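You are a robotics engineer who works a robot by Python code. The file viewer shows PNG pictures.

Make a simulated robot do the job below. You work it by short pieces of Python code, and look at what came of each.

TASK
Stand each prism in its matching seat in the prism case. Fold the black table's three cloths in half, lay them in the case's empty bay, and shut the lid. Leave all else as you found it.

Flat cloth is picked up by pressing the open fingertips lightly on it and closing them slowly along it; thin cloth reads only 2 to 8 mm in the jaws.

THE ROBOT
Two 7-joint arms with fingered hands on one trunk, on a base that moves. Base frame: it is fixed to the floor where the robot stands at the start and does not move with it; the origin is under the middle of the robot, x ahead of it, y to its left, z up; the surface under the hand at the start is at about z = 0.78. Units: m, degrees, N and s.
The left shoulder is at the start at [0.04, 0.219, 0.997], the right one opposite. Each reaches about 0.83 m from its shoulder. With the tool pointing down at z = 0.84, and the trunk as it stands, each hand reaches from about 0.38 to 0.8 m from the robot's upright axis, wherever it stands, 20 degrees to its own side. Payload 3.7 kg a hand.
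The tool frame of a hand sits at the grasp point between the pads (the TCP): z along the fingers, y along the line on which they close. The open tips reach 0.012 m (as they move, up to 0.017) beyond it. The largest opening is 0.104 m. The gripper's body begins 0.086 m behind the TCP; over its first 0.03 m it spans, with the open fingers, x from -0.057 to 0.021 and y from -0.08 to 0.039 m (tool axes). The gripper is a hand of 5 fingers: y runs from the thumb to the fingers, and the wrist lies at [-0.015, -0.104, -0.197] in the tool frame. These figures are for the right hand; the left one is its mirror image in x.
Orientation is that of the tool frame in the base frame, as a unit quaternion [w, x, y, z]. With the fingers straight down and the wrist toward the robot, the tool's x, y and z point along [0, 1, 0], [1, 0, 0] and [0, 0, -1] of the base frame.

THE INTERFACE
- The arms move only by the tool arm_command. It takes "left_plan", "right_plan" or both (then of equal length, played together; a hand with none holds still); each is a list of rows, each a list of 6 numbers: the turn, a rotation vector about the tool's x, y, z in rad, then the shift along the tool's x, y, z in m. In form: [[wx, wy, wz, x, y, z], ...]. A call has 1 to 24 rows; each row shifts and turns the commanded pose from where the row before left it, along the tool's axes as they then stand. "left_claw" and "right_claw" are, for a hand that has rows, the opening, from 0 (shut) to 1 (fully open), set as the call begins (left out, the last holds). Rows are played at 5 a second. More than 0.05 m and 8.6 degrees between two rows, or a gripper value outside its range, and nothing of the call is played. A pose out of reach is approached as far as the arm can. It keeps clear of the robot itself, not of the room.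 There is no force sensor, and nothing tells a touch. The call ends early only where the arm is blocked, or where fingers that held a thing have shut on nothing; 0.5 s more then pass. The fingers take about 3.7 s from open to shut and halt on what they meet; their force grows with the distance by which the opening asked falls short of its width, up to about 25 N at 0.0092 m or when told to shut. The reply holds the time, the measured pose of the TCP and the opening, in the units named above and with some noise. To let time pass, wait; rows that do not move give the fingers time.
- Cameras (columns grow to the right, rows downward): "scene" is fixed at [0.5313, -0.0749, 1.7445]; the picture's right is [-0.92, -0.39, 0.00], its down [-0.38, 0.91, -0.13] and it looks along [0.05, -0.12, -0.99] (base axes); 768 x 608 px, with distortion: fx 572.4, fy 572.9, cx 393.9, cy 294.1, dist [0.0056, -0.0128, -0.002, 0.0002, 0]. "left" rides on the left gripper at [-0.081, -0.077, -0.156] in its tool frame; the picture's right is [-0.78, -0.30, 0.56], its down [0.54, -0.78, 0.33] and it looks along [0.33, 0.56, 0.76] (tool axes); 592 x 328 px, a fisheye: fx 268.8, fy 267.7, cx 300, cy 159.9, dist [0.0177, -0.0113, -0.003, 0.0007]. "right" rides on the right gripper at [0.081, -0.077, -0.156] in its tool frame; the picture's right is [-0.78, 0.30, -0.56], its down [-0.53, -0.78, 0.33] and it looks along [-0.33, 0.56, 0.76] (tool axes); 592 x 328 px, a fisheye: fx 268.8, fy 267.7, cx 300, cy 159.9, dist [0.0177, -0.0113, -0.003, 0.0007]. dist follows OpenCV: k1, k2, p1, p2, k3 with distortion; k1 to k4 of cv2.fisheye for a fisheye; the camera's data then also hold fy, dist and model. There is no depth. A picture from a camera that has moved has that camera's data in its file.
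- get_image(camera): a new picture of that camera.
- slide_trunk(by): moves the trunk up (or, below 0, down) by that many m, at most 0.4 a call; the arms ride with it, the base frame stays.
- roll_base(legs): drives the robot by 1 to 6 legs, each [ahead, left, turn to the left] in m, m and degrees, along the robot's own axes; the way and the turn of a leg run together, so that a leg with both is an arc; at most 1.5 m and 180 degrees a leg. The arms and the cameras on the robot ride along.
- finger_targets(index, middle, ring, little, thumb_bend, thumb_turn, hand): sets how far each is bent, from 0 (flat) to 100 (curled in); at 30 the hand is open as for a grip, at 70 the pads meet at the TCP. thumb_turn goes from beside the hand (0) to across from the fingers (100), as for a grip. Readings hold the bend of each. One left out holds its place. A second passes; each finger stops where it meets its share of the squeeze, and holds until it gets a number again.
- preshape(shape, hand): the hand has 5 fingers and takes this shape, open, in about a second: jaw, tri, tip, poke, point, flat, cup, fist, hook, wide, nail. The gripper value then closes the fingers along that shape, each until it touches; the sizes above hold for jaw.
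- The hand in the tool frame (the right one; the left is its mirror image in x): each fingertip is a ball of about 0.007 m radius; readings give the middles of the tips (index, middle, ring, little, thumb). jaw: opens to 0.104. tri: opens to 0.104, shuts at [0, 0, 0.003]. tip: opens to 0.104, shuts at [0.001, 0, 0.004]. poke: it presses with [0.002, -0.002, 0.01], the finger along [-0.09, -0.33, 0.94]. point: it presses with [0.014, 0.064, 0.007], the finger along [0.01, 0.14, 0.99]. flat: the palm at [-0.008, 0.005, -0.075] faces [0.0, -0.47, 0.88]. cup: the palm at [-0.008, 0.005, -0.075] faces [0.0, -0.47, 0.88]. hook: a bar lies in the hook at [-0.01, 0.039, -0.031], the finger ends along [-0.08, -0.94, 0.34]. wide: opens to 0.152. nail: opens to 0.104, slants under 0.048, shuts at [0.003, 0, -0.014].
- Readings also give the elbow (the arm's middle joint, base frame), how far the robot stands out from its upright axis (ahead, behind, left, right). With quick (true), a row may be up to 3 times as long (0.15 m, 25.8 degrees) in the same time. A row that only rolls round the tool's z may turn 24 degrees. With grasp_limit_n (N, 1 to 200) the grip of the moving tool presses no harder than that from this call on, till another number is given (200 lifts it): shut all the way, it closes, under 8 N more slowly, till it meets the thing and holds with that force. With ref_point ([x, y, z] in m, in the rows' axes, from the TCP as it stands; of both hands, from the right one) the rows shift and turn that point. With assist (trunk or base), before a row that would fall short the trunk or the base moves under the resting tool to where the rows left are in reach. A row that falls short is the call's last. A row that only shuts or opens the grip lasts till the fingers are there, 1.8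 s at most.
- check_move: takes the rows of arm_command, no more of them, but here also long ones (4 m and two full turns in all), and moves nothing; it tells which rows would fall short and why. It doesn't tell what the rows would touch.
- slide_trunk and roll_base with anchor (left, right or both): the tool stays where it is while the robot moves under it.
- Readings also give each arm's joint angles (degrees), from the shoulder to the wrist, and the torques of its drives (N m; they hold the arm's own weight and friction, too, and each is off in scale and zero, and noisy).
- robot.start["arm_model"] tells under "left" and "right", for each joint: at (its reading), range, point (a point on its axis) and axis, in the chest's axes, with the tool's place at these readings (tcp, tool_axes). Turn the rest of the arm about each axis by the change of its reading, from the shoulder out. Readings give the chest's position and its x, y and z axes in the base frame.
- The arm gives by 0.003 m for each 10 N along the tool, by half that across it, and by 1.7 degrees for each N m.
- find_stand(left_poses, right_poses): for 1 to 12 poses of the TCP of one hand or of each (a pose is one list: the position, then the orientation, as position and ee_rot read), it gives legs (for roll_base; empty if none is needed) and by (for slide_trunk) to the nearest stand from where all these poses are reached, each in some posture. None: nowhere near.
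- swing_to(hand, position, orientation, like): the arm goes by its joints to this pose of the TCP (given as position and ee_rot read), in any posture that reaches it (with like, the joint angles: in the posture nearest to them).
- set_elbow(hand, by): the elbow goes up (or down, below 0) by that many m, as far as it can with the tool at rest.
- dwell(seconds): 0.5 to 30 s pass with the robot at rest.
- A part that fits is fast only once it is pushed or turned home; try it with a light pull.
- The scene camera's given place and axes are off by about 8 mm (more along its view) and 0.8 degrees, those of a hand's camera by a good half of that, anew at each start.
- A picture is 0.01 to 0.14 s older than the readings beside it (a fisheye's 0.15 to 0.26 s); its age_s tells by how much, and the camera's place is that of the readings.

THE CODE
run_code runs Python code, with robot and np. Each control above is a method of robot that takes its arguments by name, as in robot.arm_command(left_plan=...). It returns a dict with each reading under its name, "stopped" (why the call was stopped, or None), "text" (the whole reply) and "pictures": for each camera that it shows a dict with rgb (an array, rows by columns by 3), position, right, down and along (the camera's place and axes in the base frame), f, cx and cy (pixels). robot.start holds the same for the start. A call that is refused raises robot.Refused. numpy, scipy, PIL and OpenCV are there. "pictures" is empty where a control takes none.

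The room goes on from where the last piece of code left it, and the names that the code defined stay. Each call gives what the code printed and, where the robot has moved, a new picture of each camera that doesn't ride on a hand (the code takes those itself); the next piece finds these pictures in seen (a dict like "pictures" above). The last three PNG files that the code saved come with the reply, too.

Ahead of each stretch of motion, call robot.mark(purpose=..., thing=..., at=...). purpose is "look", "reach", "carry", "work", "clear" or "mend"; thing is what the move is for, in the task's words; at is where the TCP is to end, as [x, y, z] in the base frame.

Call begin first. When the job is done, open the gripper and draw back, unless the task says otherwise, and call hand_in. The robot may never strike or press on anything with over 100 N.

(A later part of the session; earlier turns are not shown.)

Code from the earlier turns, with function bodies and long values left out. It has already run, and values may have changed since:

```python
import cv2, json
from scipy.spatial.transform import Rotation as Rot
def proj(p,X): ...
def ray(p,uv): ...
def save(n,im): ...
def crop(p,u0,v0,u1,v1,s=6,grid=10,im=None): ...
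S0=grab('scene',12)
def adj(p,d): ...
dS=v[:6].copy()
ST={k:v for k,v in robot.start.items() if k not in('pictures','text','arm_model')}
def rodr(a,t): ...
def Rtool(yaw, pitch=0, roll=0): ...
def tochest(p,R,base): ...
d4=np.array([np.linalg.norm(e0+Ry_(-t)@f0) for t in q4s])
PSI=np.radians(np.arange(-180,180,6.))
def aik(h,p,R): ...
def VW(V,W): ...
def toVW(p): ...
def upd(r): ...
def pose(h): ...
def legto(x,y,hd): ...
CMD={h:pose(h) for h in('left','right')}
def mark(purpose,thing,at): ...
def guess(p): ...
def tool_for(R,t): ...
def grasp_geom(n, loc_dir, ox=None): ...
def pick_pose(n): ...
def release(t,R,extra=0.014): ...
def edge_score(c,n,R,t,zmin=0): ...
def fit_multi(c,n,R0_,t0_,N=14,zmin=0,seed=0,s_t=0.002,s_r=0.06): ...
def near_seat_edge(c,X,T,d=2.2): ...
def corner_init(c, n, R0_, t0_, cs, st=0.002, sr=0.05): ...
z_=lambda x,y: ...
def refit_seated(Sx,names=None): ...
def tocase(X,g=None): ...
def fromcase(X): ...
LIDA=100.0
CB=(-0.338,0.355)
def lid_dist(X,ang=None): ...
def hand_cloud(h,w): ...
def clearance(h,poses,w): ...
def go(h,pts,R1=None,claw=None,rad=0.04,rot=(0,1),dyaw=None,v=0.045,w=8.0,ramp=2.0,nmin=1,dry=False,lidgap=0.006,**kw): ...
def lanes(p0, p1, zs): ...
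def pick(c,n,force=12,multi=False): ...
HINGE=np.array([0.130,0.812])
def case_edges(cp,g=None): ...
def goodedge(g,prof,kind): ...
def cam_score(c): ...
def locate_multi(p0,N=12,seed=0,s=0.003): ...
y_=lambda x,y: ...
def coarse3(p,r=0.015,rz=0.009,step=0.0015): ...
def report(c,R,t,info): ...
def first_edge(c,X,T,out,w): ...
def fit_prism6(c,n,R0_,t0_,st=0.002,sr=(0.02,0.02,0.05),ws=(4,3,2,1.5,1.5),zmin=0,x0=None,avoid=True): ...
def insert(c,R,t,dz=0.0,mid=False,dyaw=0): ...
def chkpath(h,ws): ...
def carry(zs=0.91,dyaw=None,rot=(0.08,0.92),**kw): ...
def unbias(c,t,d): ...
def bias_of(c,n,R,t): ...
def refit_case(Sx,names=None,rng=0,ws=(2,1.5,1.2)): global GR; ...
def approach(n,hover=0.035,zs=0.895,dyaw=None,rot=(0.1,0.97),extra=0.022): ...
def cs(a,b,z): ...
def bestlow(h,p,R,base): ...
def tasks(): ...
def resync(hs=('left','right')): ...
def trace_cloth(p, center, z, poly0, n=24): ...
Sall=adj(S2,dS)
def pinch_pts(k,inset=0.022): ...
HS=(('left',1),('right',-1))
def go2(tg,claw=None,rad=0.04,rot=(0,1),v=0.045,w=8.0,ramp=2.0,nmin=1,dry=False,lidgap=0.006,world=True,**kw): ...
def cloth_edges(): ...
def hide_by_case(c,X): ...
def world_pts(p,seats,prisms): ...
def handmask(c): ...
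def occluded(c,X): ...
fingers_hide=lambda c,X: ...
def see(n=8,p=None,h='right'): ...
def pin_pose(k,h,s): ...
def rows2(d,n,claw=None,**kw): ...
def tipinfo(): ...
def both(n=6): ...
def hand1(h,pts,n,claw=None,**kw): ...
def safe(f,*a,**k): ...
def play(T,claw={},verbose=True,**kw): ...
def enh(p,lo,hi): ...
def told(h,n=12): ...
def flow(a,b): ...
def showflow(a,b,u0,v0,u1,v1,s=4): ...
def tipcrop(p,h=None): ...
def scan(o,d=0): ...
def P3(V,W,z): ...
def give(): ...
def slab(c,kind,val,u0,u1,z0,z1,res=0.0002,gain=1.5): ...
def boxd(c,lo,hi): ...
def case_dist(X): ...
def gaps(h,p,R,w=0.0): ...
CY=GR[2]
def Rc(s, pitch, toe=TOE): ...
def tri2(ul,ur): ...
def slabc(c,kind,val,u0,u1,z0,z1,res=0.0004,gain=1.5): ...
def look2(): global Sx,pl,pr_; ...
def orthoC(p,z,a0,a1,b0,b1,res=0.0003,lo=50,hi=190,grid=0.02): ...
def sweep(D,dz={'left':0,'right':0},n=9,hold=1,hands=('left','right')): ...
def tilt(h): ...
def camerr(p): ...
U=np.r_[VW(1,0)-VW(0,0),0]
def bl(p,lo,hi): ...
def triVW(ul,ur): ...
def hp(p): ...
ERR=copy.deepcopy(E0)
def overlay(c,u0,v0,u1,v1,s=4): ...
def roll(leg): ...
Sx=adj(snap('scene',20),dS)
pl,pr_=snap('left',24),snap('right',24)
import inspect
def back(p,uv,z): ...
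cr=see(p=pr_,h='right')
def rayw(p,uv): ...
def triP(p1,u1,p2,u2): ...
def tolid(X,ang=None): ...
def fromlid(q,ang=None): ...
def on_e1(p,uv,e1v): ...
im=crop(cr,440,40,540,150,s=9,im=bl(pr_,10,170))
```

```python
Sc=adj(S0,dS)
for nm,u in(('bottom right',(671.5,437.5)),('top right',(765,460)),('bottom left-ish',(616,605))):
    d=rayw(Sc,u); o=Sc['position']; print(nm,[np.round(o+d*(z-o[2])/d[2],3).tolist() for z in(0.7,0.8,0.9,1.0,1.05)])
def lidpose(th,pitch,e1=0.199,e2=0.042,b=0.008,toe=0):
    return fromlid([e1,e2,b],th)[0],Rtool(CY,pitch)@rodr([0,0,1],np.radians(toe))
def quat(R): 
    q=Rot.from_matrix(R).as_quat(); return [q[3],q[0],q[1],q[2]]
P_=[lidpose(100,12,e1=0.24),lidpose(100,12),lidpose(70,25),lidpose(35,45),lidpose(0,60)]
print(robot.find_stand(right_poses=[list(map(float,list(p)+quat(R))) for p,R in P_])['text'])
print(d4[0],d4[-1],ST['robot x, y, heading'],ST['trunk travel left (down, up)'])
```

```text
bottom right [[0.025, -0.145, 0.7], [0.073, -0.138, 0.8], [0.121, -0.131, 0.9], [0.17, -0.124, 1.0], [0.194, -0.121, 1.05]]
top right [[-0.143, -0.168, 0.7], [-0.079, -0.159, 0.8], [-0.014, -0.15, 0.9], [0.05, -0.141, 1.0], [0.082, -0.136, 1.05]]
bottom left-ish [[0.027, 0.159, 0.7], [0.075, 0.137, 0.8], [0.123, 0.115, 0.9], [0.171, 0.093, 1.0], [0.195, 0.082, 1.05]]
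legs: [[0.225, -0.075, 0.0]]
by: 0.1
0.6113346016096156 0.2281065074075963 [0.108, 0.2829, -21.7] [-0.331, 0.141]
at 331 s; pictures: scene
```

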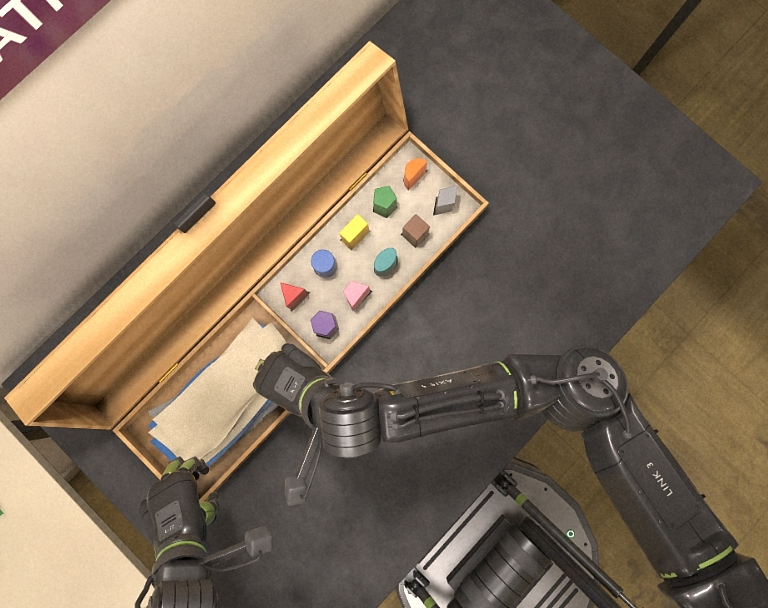

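```python
print(len(PSI),np.degrees(PSI[[0,-1]]))
def pitch_of(th): return float(np.interp(th,[0,12,24,40,60,80,100],[62,62,59,48,31,14,0]))
def track(h,poses,base,q0):
    out=[]
    for p,R in poses:
        r=aik(h,*tochest(p,R,base))
        if r is None: out.append(None); continue
        Q,mg,el=r; Qf=Q.reshape(-1,7); m=mg.reshape(-1); ef=np.broadcast_to(el,(2,2)+el.shape).reshape(-1,3)
        cost=((Qf-q0)**2).sum(1)+np.where(m<10,(10-m)**2*30,0)+np.where(np.abs(ef[:,1])<0.2,1e5,0); i=cost.argmin(); q0=Qf[i]; out.append((q0,m[i],ef[i]))
    return out
ths=np.linspace(100,0,41)
def stand(V,W,hd,z): 
    p=VW(V,W); return (p[0],p[1],hd,z)
for V,W,z in((0.15,0.30,1.092),(0.17,0.30,1.092),(0.17,0.36,1.092),(0.17,0.30,1.16)):
    base=stand(V,W,-21.7,z)
    poses=[lidpose(100,0,e1=0.245)]+[lidpose(t,pitch_of(t),e1=0.2025) for t in ths]
    o=track('right',poses,base,np.array(ST['right_joint angles']))
    print('stand',V,W,z)
    for i in(0,1,9,17,25,29,33,37,41):
        print('  ',None if o[i] is None else (np.round(o[i][0]),round(o[i][1]),np.round(o[i][2]+[V,W,z],3)))
```

```text
60 [-180.  174.]
stand 0.15 0.3 1.092
   (array([ 98.,   9., -64.,  35.,  57., -77.,  23.]), 20, array([0.501, 0.05 , 1.143]))
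   (array([ 91.,  13., -64.,  46.,  54., -77.,  29.]), 31, array([0.501, 0.025, 1.11 ]))
   (array([ 82.,  30., -60.,  89.,  41., -83.,  49.]), 32, array([ 0.471, -0.062,  1.062]))
   (array([ 68.,  39., -58., 119.,  20., -85.,  62.]), 25, array([ 0.431, -0.106,  1.008]))
   (array([ 50.,  44., -62., 137., -14., -84.,  71.]), 7, array([ 0.378, -0.128,  0.946]))
   (array([ 41.,  46., -67., 139., -33., -82.,  77.]), 5, array([ 0.348, -0.135,  0.922]))
   (array([ 34.,  47., -73., 137., -50., -81.,  84.]), 7, array([ 0.322, -0.139,  0.906]))
   (array([ 30.,  48., -78., 134., -60., -81.,  90.]), 10, array([ 0.306, -0.139,  0.896]))
   (array([ 27.,  47., -81., 129., -66., -81.,  95.]), 15, array([ 0.296, -0.137,  0.889]))
stand 0.17 0.3 1.092
   (array([ 95.,  14., -64.,  47.,  56., -81.,  29.]), 32, array([0.519, 0.022, 1.131]))
   (array([ 90.,  17., -64.,  56.,  53., -80.,  33.]), 35, array([0.517, 0.003, 1.1  ]))
   (array([ 81.,  32., -60.,  95.,  41., -86.,  51.]), 29, array([ 0.486, -0.071,  1.059]))
   (array([ 67.,  40., -57., 124.,  20., -89.,  63.]), 20, array([ 0.447, -0.11 ,  1.006]))
   (array([ 49.,  45., -63., 141., -15., -87.,  71.]), 3, array([ 0.394, -0.13 ,  0.943]))
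   (array([ 40.,  47., -69., 142., -35., -85.,  77.]), 2, array([ 0.363, -0.137,  0.92 ]))
   (array([ 33.,  48., -76., 140., -53., -84.,  83.]), 4, array([ 0.338, -0.141,  0.906]))
   (array([ 30.,  48., -81., 136., -63., -84.,  89.]), 8, array([ 0.323, -0.142,  0.898]))
   (array([ 27.,  48., -85., 132., -69., -85.,  95.]), 12, array([ 0.315, -0.14 ,  0.891]))
stand 0.17 0.36 1.092
   (array([ 93.,  20., -58.,  50.,  54., -83.,  23.]), 32, array([0.512, 0.049, 1.119]))
   (array([ 87.,  23., -57.,  58.,  52., -82.,  27.]), 33, array([0.507, 0.032, 1.086]))
   (array([ 75.,  38., -51.,  96.,  42., -85.,  43.]), 30, array([ 0.464, -0.04 ,  1.038]))
   (array([ 57.,  47., -43., 125.,  23., -83.,  54.]), 19, array([ 0.407, -0.081,  0.981]))
   (array([ 28.,  51., -38., 143., -11., -73.,  63.]), 1, array([ 0.321, -0.099,  0.917]))
   None
   (array([  2.,  52., -39., 142., -52., -61.,  81.]), 2, array([ 0.231, -0.101,  0.888]))
   (array([ -5.,  51., -41., 138., -66., -59.,  90.]), 6, array([ 0.205, -0.098,  0.884]))
   (array([ -9.,  50., -43., 133., -75., -59.,  97.]), 11, array([ 0.191, -0.094,  0.88 ]))
stand 0.17 0.3 1.16
   (array([ 87.,  17., -64.,  54.,  52., -78.,  33.]), 37, array([0.518, 0.006, 1.155]))
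   (array([ 82.,  19., -64.,  60.,  50., -76.,  36.]), 39, array([ 0.513, -0.006,  1.128]))
   (array([ 72.,  33., -61.,  97.,  35., -81.,  54.]), 34, array([ 0.475, -0.077,  1.087]))
   (array([ 58.,  41., -60., 124.,  10., -83.,  66.]), 20, array([ 0.426, -0.114,  1.035]))
   (array([ 39.,  46., -68., 135., -28., -80.,  78.]), 9, array([ 0.364, -0.133,  0.984]))
   (array([ 32.,  47., -74., 134., -48., -79.,  86.]), 10, array([ 0.337, -0.137,  0.969]))
   (array([ 27.,  47., -80., 130., -63., -80.,  94.]), 14, array([ 0.319, -0.137,  0.958]))
   (array([ 25.,  46., -84., 124., -71., -83., 100.]), 20, array([ 0.309, -0.134,  0.949]))
   (array([ 23.,  45., -87., 119., -75., -84., 105.]), 25, array([ 0.304, -0.128,  0.941]))
at 331 s; pictures: none, as the robot has not moved
```

```python
ths=np.linspace(100,0,21)
def pitch_of(th): return float(np.interp(th,[0,12,24,40,60,80,100],[61,59,53,42,27,11,0]))
poses=[lidpose(100,0,e1=0.24)]+[lidpose(t,pitch_of(t),e1=0.2025) for t in ths]
res=[]
for z in(1.092,1.17):
  for V in(0.13,0.15,0.17,0.19):
    for W in(0.12,0.16,0.2,0.24,0.30):
        o=track('right',poses,stand(V,W,-21.7,z),np.array(ST['right_joint angles']))
        if any(x is None for x in o): continue
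        Q=np.array([x[0] for x in o]); res.append((round(min(x[1] for x in o),1),V,W,z,round(Q[0,3]),round(Q[:,3].max()),round(np.abs(np.diff(Q,axis=0)).sum()),round(min(x[2][2] for x in o)+z,3)))
for r_ in sorted(res,reverse=True)[:30]: print(r_)
```

```text
(np.float64(16.3), 0.15, 0.2, 1.17, 31, 124, 440, np.float64(0.942))
(np.float64(16.0), 0.15, 0.24, 1.17, 39, 128, 438, np.float64(0.944))
(np.float64(15.3), 0.13, 0.3, 1.17, 32, 129, 470, np.float64(0.945))
(np.float64(12.7), 0.17, 0.24, 1.17, 51, 131, 423, np.float64(0.945))
(np.float64(11.9), 0.17, 0.2, 1.17, 45, 127, 419, np.float64(0.943))
(np.float64(11.7), 0.15, 0.3, 1.17, 46, 132, 451, np.float64(0.947))
(np.float64(9.7), 0.19, 0.24, 1.17, 60, 134, 416, np.float64(0.947))
(np.float64(8.7), 0.17, 0.16, 1.17, 36, 122, 432, np.float64(0.928))
(np.float64(8.6), 0.19, 0.2, 1.17, 55, 130, 418, np.float64(0.931))
(np.float64(8.6), 0.19, 0.16, 1.17, 48, 125, 432, np.float64(0.916))
(np.float64(8.6), 0.15, 0.24, 1.092, 27, 135, 455, np.float64(0.904))
(np.float64(8.2), 0.17, 0.3, 1.17, 56, 136, 441, np.float64(0.949))
(np.float64(8.0), 0.17, 0.2, 1.092, 35, 134, 453, np.float64(0.886))
(np.float64(7.4), 0.17, 0.16, 1.092, 22, 128, 448, np.float64(0.868))
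(np.float64(7.2), 0.19, 0.12, 1.17, 38, 118, 457, np.float64(0.914))
(np.float64(7.1), 0.19, 0.2, 1.092, 47, 137, 423, np.float64(0.871))
(np.float64(5.4), 0.17, 0.24, 1.092, 42, 139, 428, np.float64(0.888))
(np.float64(5.3), 0.13, 0.24, 1.17, 20, 125, 471, np.float64(0.942))
(np.float64(5.0), 0.19, 0.3, 1.17, 64, 139, 435, np.float64(0.952))
(np.float64(5.0), 0.17, 0.12, 1.17, 20, 116, 462, np.float64(0.927))
(np.float64(3.9), 0.15, 0.3, 1.092, 36, 140, 462, np.float64(0.89))
(np.float64(2.2), 0.19, 0.24, 1.092, 53, 142, 417, np.float64(0.89))
(np.float64(0.4), 0.17, 0.3, 1.092, 49, 144, 449, np.float64(0.892))
(np.float64(-3.4), 0.15, 0.16, 1.17, 12, 119, 477, np.float64(0.955))
(np.float64(-4.5), 0.19, 0.12, 1.092, 26, 125, 690, np.float64(0.837))
(np.float64(-6.6), 0.13, 0.3, 1.092, 8, 137, 521, np.float64(0.872))
(np.float64(-8.3), 0.19, 0.16, 1.092, 39, 131, 771, np.float64(0.853))
at 331 s; pictures: none, as the robot has not moved
```

```python
pre=cs(0.202,0.008,1.052)
mark('reach','lid',pre)
old={h:told(h,16) for h,s in HS}
r=robot.slide_trunk(by=0.10); upd(r); print(r['stopped'],ST['chest position'],ST['time_s'])
for h,s in HS:
    p,R=told(h,16); dR=R@old[h][1].T; CMD[h]=(p+dR@(CMD[h][0]-old[h][0]),dR@CMD[h][1]); print(h,np.round(tocase(CMD[h][0]+ERR[h][0]),3))
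DV,DW=0.155,-0.05
shift=P3(DV,DW,0)-P3(0,0,0)
tg={'left':([P3(0.53,0.66,0.985)-shift],Rtool(CY+10,5)),'right':([pre-shift],Rtool(CY,0))}
T=go2(tg,dry=True,v=0.05)
x0,y0,h0=ST['robot x, y, heading']; print(toVW(np.array([x0,y0,0])))
o=track('left',T['left'],(x0,y0,h0,ST['chest position'][2]),np.array(ST['left_joint angles'])); print([(np.round(x[0]),round(x[1]),np.round(x[2],2)) for x in o[-1:]])
```

```text
None [0.116, 0.2794, 1.1943] 332.8
left [-0.048  0.286  0.985]
right [-0.039  0.098  0.986]
lid clearance mm 102 rows 9
every row is in reach
[-0.0076  0.3027]
[(array([ 17., 110., -33., 132.,  52., -41.,  69.]), 12, array([0.03, 0.52, 0.1 ]))]
at 333 s; pictures: scene
```

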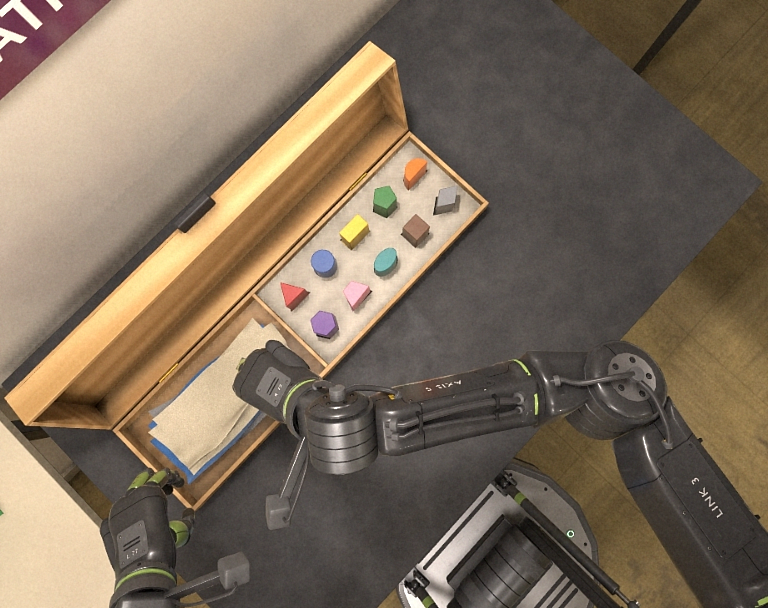

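```python
look2()
for V,W,z,yw,pt in((0.62,0.65,0.985,0,5),(0.60,0.64,0.97,10,15),(0.64,0.64,0.97,10,20)):
    tg={'left':([P3(V,W,z)-shift],Rtool(CY+yw,pt)),'right':([pre-shift],Rtool(CY,0))}
    T=go2(tg,dry=True,v=0.05)
    o=track('left',T['left'],(x0,y0,h0,ST['chest position'][2]),np.array(ST['left_joint angles'])); print([(np.round(x[0]),round(x[1]),np.round(x[2],2)) for x in o[-1:]])
print(ST['left_joint angles'])
```

```text
lid clearance mm 102 rows 8
every row is in reach
[(array([ 119.,   83., -124.,  114.,   64.,  -49.,   41.]), 23, array([0.09, 0.53, 0.02]))]
lid clearance mm 102 rows 8
every row is in reach
[(array([ 88.,  88., -99., 127.,  34., -52.,  70.]), 17, array([ 0.07,  0.54, -0.  ]))]
lid clearance mm 102 rows 8
every row is in reach
[(array([ 78.,  83., -91., 121.,  26., -50.,  75.]), 23, array([ 0.1 ,  0.53, -0.01]))]
[95.5, 36.2, -98.8, 87.6, 68.4, -55.7, 44.8]
at 333 s; pictures: scene, b.png
```

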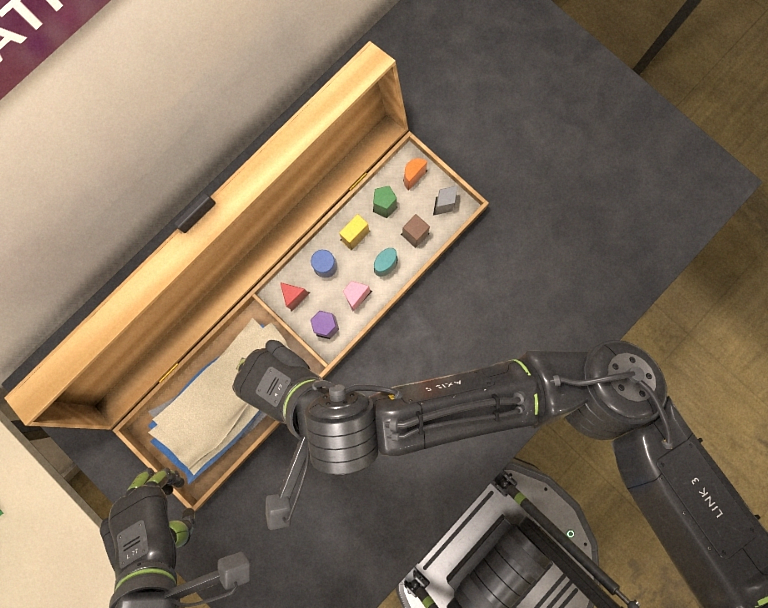

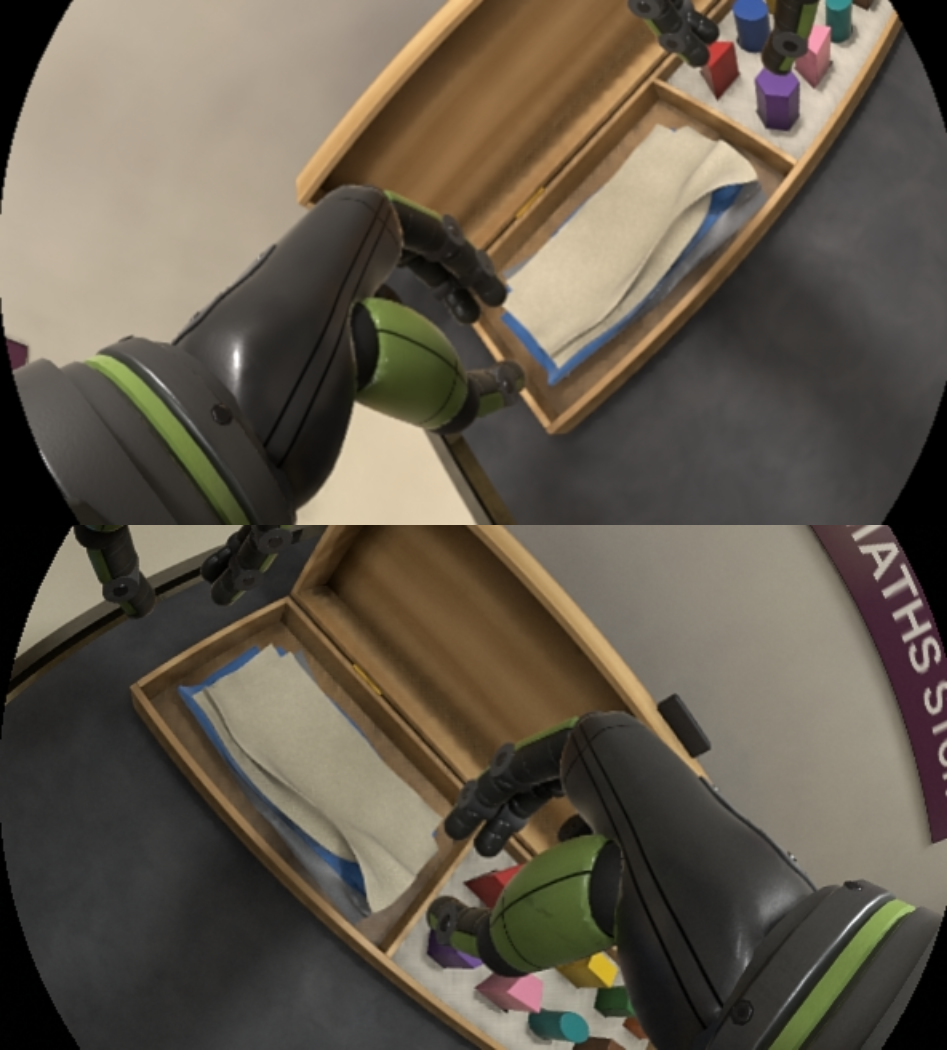

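```python
tg={'left':([P3(0.64,0.635,0.975)-shift],Rtool(CY+10,20)),'right':([pre-shift],Rtool(CY,0))}
T=go2(tg,dry=True,v=0.05)
mark('reach','lid',pre)
r=play(T,{'left':1.0})
print(ST['left_joint angles'],np.round(toVW(ST['left_elbow']),3),ST['left_elbow'][2],ST['right_joint angles'])
look2(); save('c.png',orthoC(Sx,0.797,-0.06,0.135,0.03,0.36,res=0.0003,lo=60,hi=230))
for h,s in HS: print(h,np.round(tocase(pose(h)[0]+ERR[h][0]),3))
x0,y0,h0=ST['robot x, y, heading']; leg=legto(x0+shift[0],y0+shift[1],h0); print(leg)
```

```text
lid clearance mm 102 rows 8
every row is in reach
left rows 8 at [0.712  0.4485 0.9841] off mm [ 0.5 -1.1  1.2] deg [-0.1 -0.2 -0. ] open 0.0947 t 334.9
right rows 8 at [ 0.7289 -0.059   1.06  ] off mm [0.9 4.  1.6] deg [-0.2  0.1  0.3] open 0.0231 t 334.9
[87.1, 84.2, -99.8, 123.7, 25.5, -51.4, 76.3] [0.084 0.836] 1.1891 [86.1, 10.4, -64.4, 51.2, 49.1, -76.2, 35.6]
left [-0.164  0.526  0.976]
right [0.047 0.063 1.054]
[0.1544408625025648, -0.0517012571362039, 0.0]
at 336 s; pictures: scene, b.png, c.png
```

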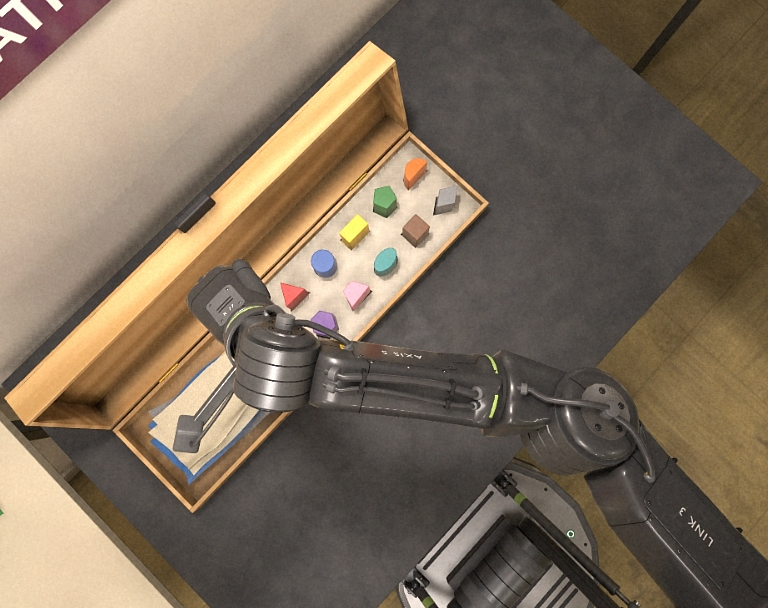

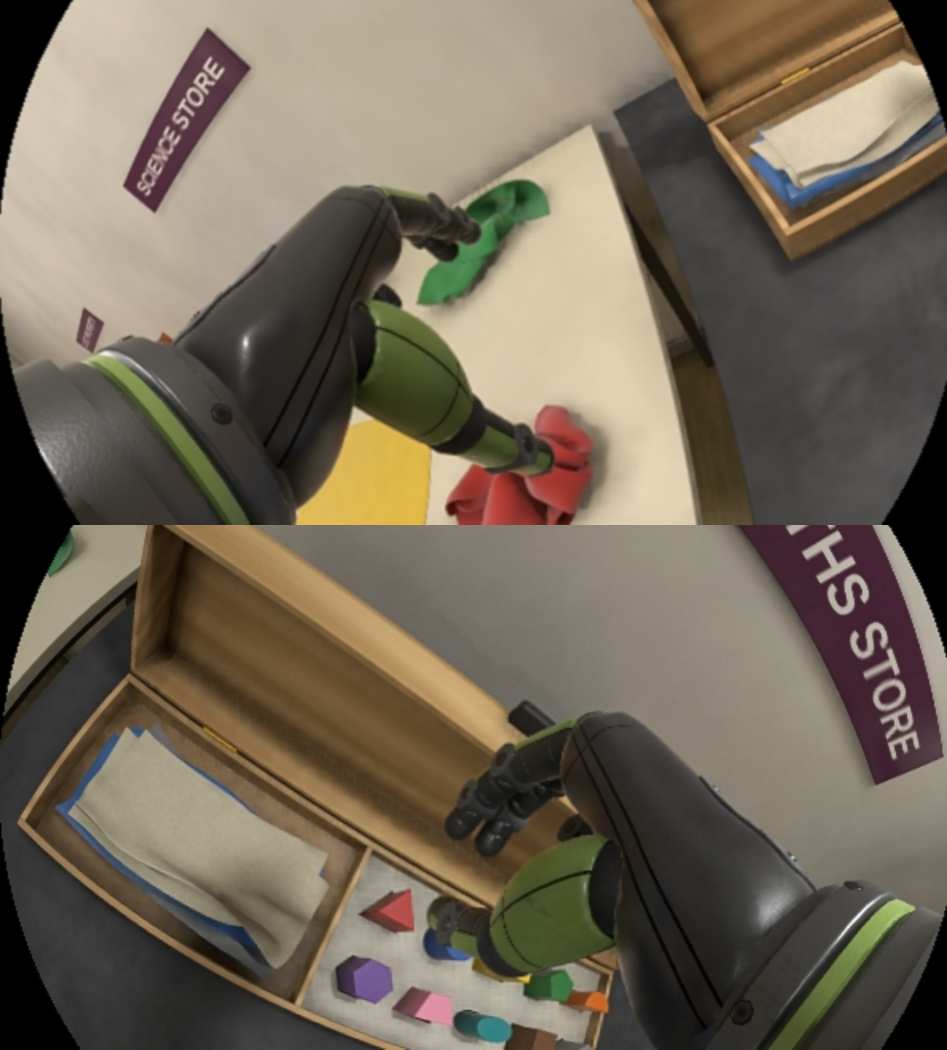

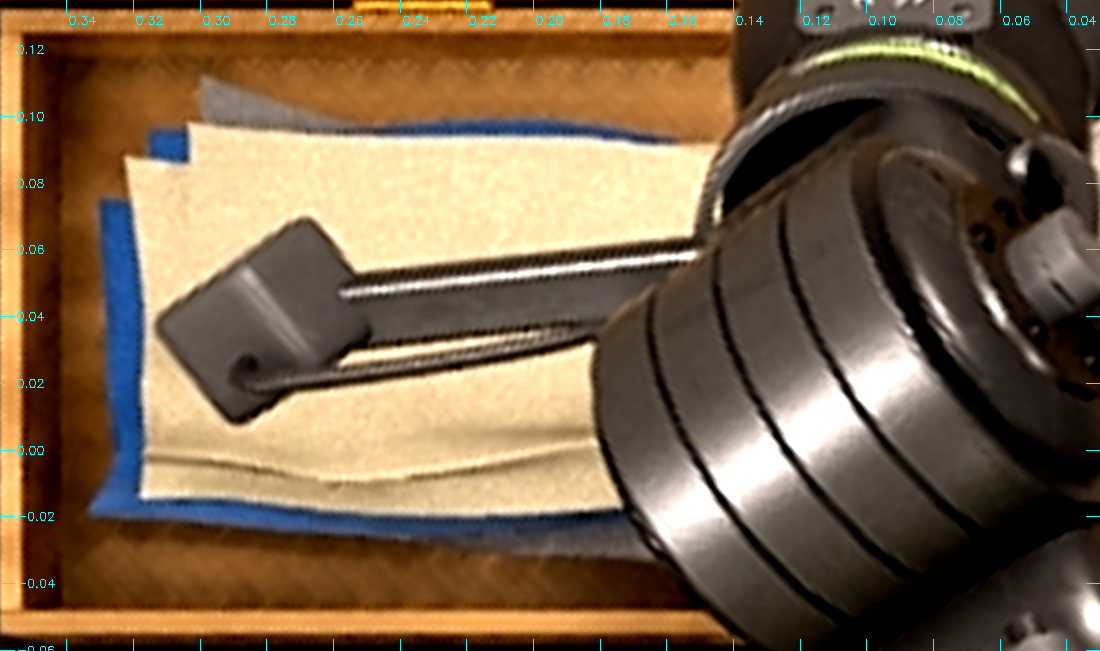

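```python
cr=see(p=pr_,h='right'); print(np.round(tocase(CMD['right'][0]+ERR['right'][0]),4))
assert (CMD['right'][0]+ERR['right'][0])[2]>1.04
mark('reach','lid',pre)
r=roll(leg)
look2()
ERRk={h:(ERR[h][0].copy(),ERR[h][1].copy()) for h in ERR}
cr=see(p=pr_,h='right'); print(np.round(tocase(CMD['right'][0]+ERR['right'][0]),4),np.round(tolid(CMD['right'][0]+ERR['right'][0]),4))
def drawtab(im,p,s,u0,v0,th=None):
    C=np.array([[e1,e2,b] for e1 in(0.185,0.207) for e2 in(0.038,0.046) for b in(-0.0215,0.037)]); uv=(proj(p,fromlid(C,th))-[u0,v0])*s
    for i in range(8):
        for j in range(i):
            if bin(i^j).count('1')==1: cv2.line(im,tuple(int(x) for x in uv[i]),tuple(int(x) for x in uv[j]),(255,0,0),1)
    return im
save('a.png',drawtab(crop(cr,200,140,360,300,s=6,im=bl(pr_,5,170)),cr,6,200,140))
```

```text
right scores [0.8 0.8 0.8 0.8 0.8] (840, 875, 916, 0.26)
err mm [ 2.1 -0.8 -3.2] deg [ 0.25  0.92 -0.52]
[0.0477 0.0593 1.0552]
None [0.2338, 0.177, -21.8] 337.9
right scores [0.77 0.67 0.67 0.67 0.67] (172, 179, 205, 0.18)
err mm [ -5.2  -1.  -27.8] deg [ 0.32  0.67 -0.48]
[0.1955 0.0063 1.0312] [[0.2272 0.0265 0.0063]]
at 339 s; pictures: scene, b.png, a.png
```

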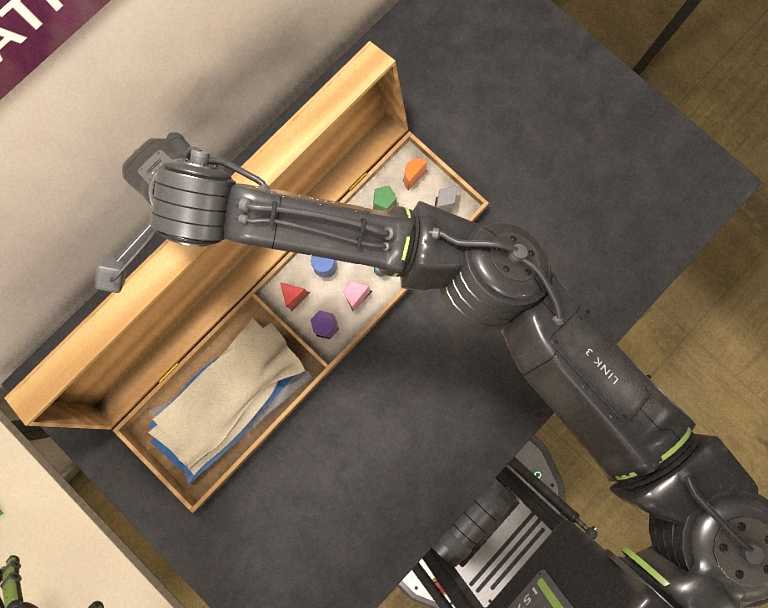

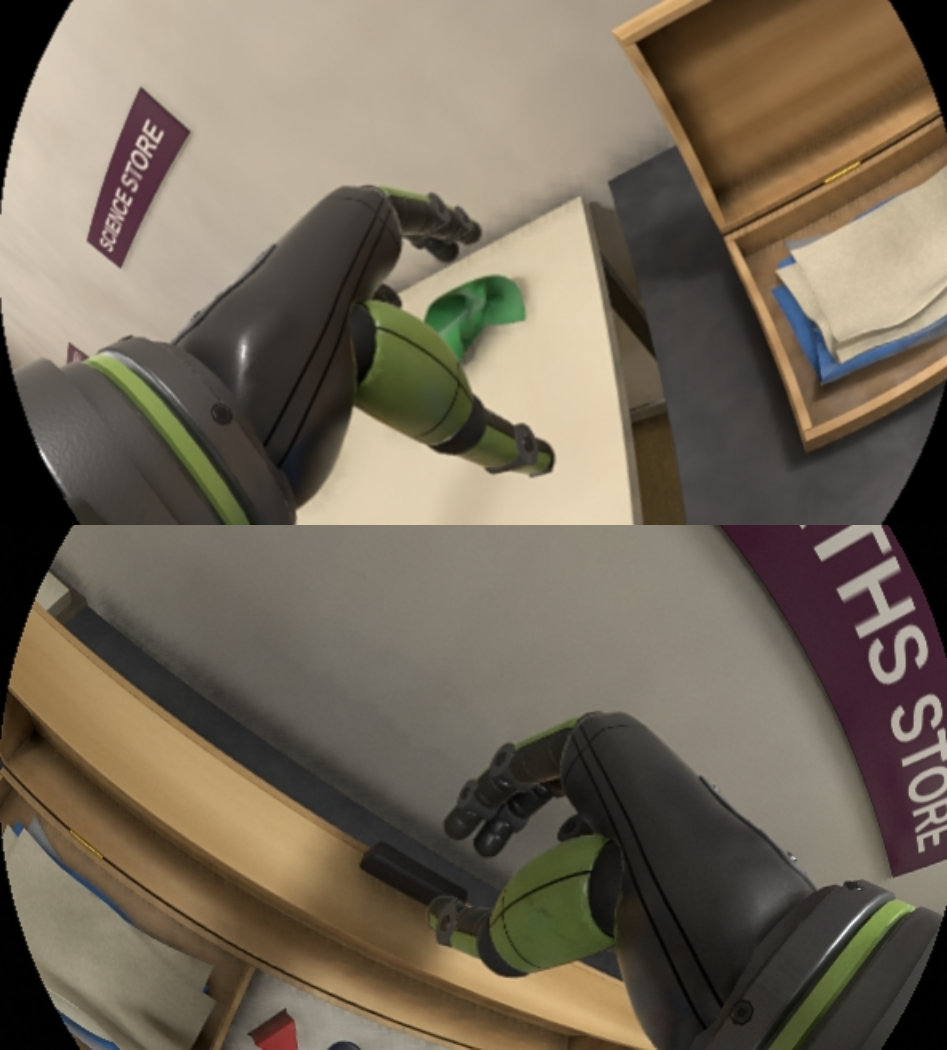

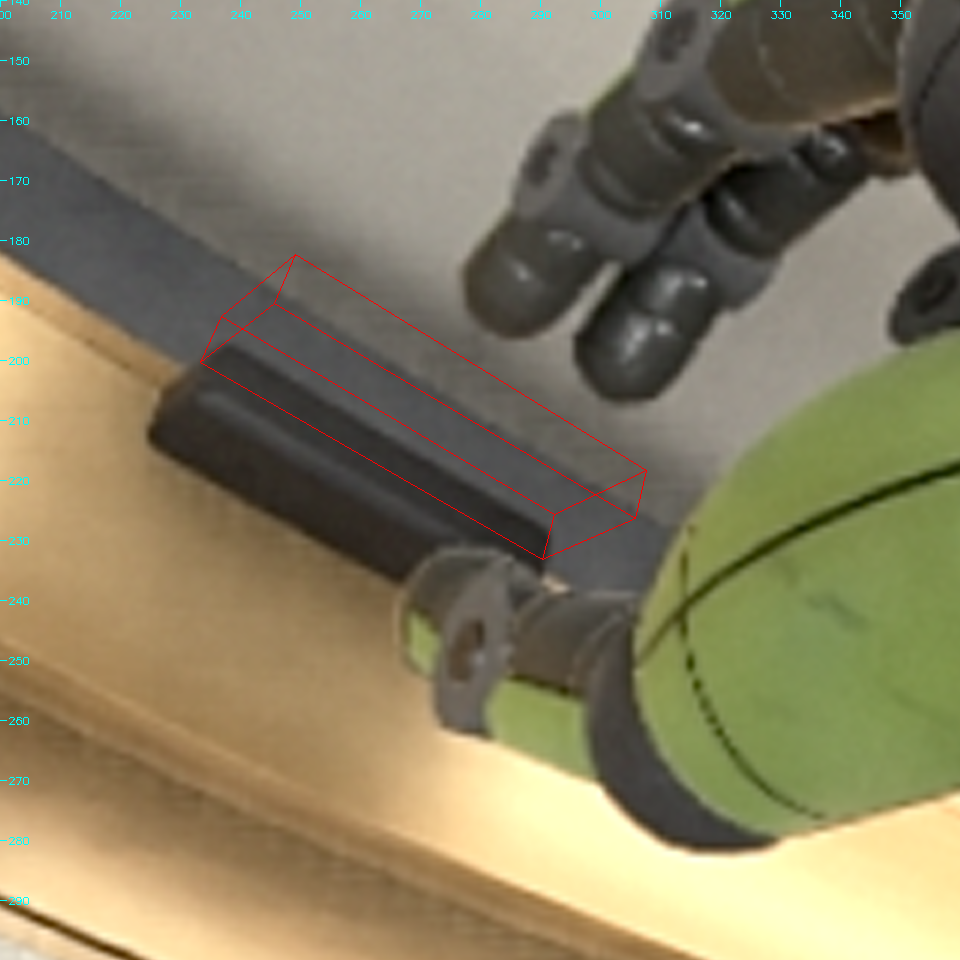

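```python
ERR.update(ERRk)
g=guess(pr_); g['rgb']=pr_['rgb']
print(np.round(tocase(CMD['right'][0]+ERR['right'][0]),4))
def drawlid(im,p,s,u0,v0,th=None):
    bb=np.linspace(CB[0],CB[1],120)
    for e1,e2 in((0.185,0),(0.1784,0),(0.185,0.052),(0,0)):
        for u,v in (proj(p,fromlid(np.c_[np.full(120,e1),np.full(120,e2),bb],th))-[u0,v0])*s: cv2.circle(im,(int(u),int(v)),1,(0,255,0),-1)
    return im
save('a.png',drawlid(drawtab(crop(pr_,200,140,360,300,s=6,im=bl(pr_,5,170)),g,6,200,140),g,6,200,140))
save('c.png',drawlid(drawtab(crop(pr_,0,0,420,328,s=3,im=bl(pr_,5,170)),g,3,0,0),g,3,0,0))
save('d.png',orthoC(Sx,0.797,-0.06,0.135,0.03,0.36,res=0.0003,lo=40,hi=230))
```

```text
[0.2023 0.0092 1.0557]
at 339 s; pictures: a.png, c.png, d.png
```

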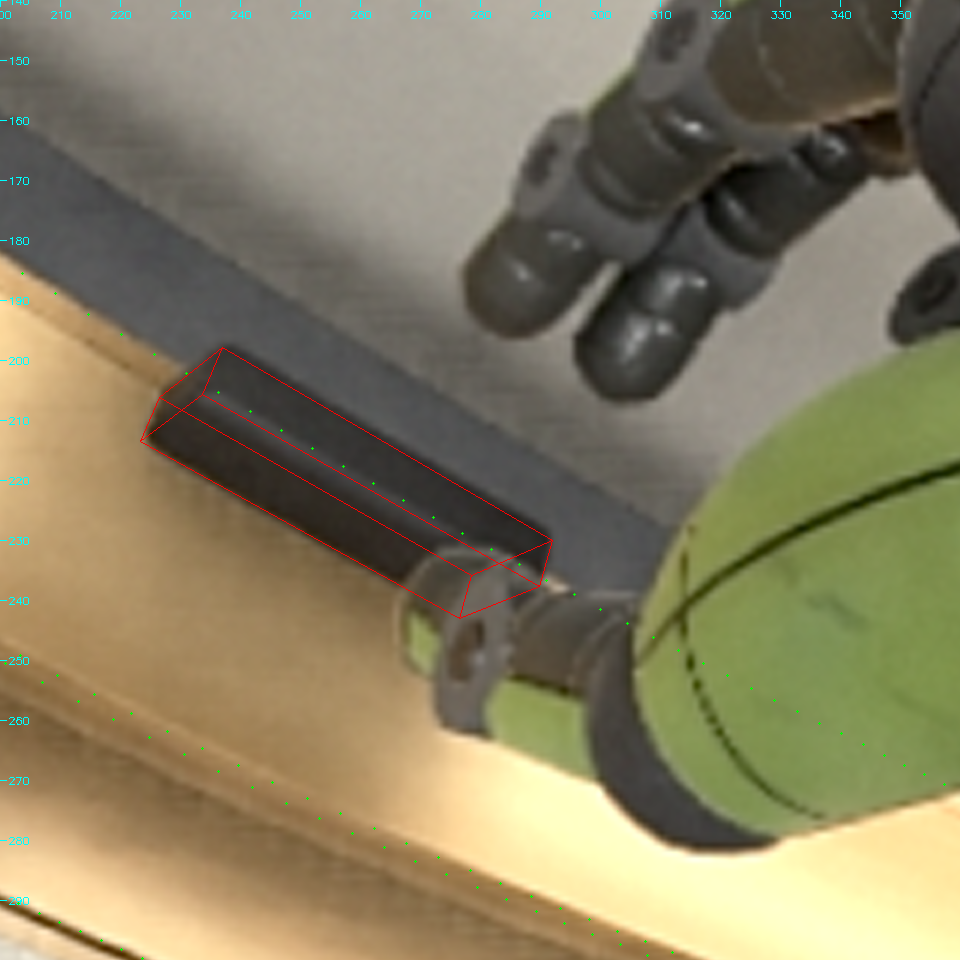

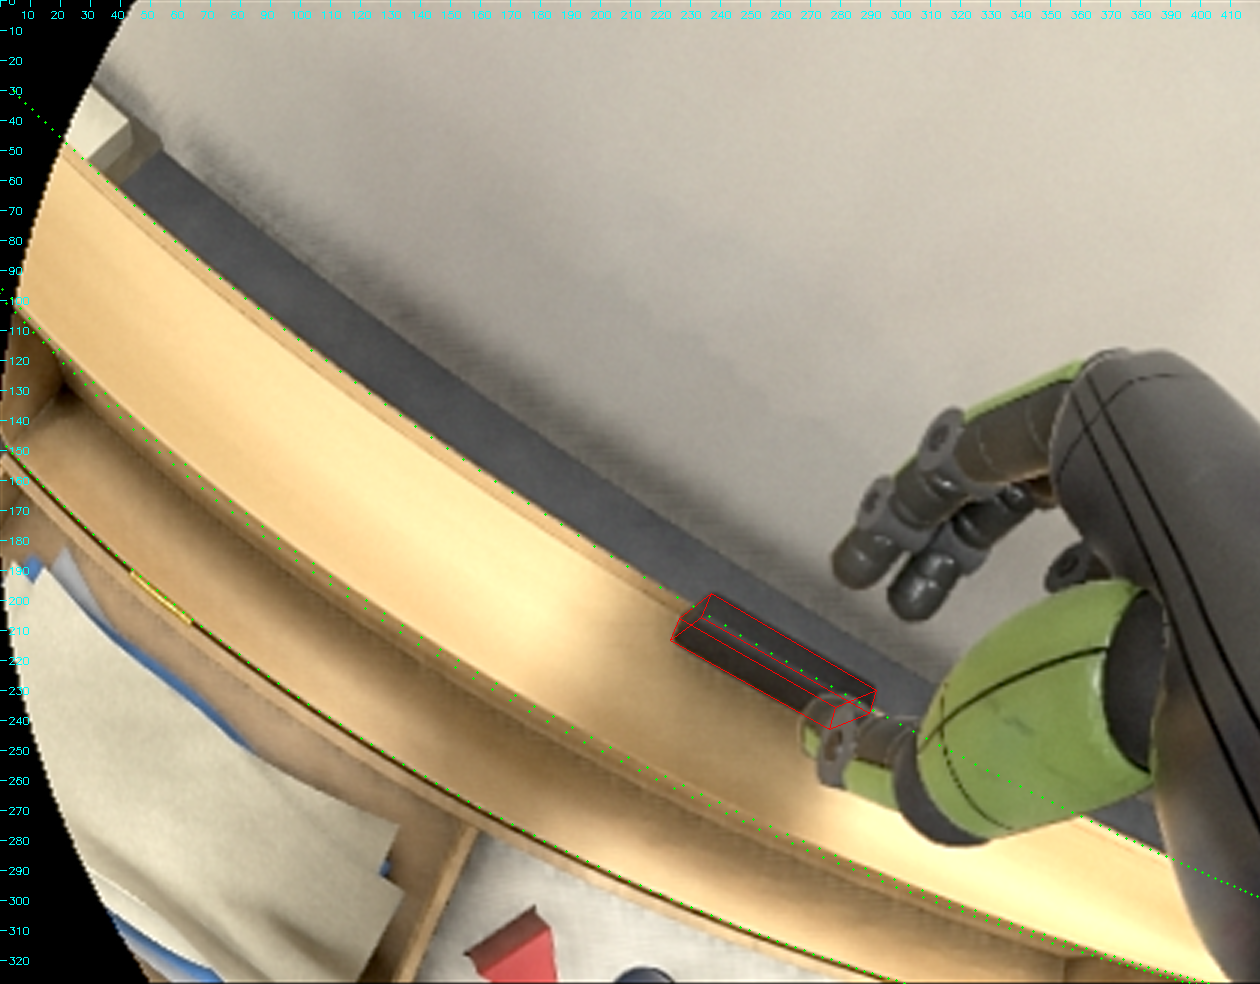

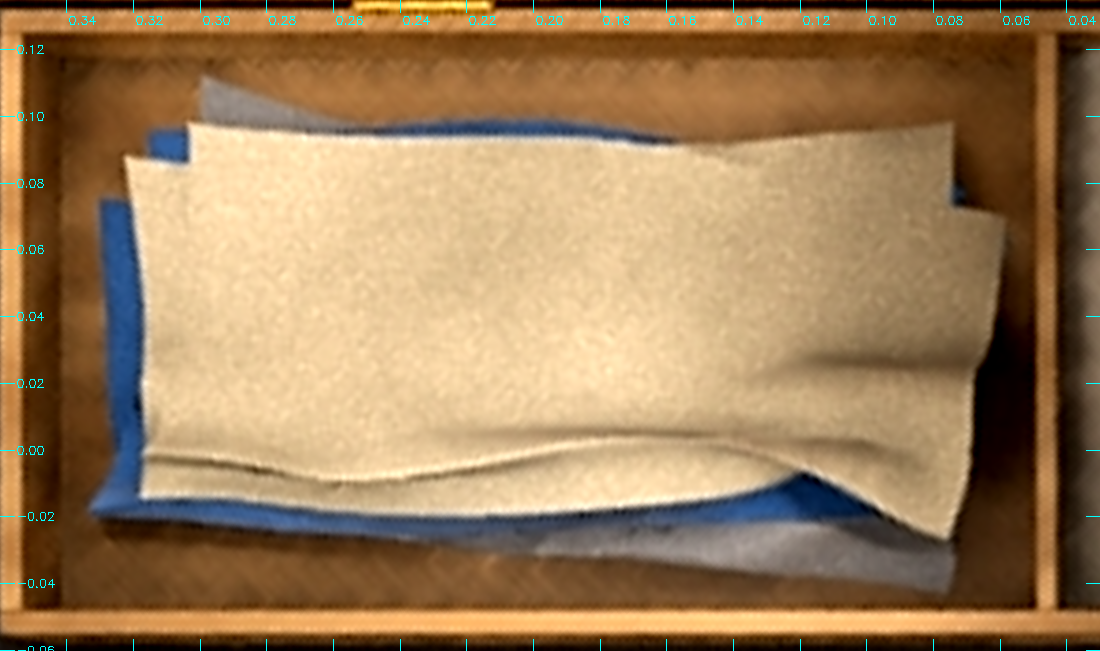

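```python
def tabpose(th,pitch,e1=0.1995,e2=0.042,b=0.008):
    R=Rtool(CY,pitch); return fromlid([e1,e2,b],th)[0]-0.004*R[:,2],R
p,R=tabpose(100,0); print(np.round(tocase(p),4),np.round(tolid(p),4))
mark('reach','lid',p)
mid=p+[0,0,0.025]+0.002*U
r=go2({'right':([mid,p],R)},v=0.022,rad=0.015,lidgap=-0.005)
tipinfo(); look2()
g=guess(pr_)
save('a.png',drawlid(drawtab(crop(pr_,220,130,380,290,s=6,im=bl(pr_,5,170)),g,6,220,130),g,6,220,130))
```

```text
[0.206  0.008  1.0052] [[0.2034 0.0413 0.008 ]]
lid clearance mm 4 rows 5
right rows 5 at [ 0.8568 -0.166   1.0109] off mm [1.3 4.  2.5] deg [-0.3  0.3  0.6] open 0.0233 t 340.2
right [81.0, 11.1, -65.2, 52.3, 46.0, -71.4, 37.3] elbow V,W,z [ 0.507 -0.007] 1.1539
left open 0.0947 [[-0.0086, 0.0598, 0.0018], [0.0089, 0.0587, 0.0037], [-0.0005, -0.0583, 0.0007]] off [-0.6 -1.1  1.6]
right open 0.0233 [[0.009, 0.0189, 0.0042], [-0.009, 0.0198, 0.0044], [0.0005, -0.0193, 0.0028]] off [1.3 4.  2.5]
at 341 s; pictures: scene, b.png, a.png
```

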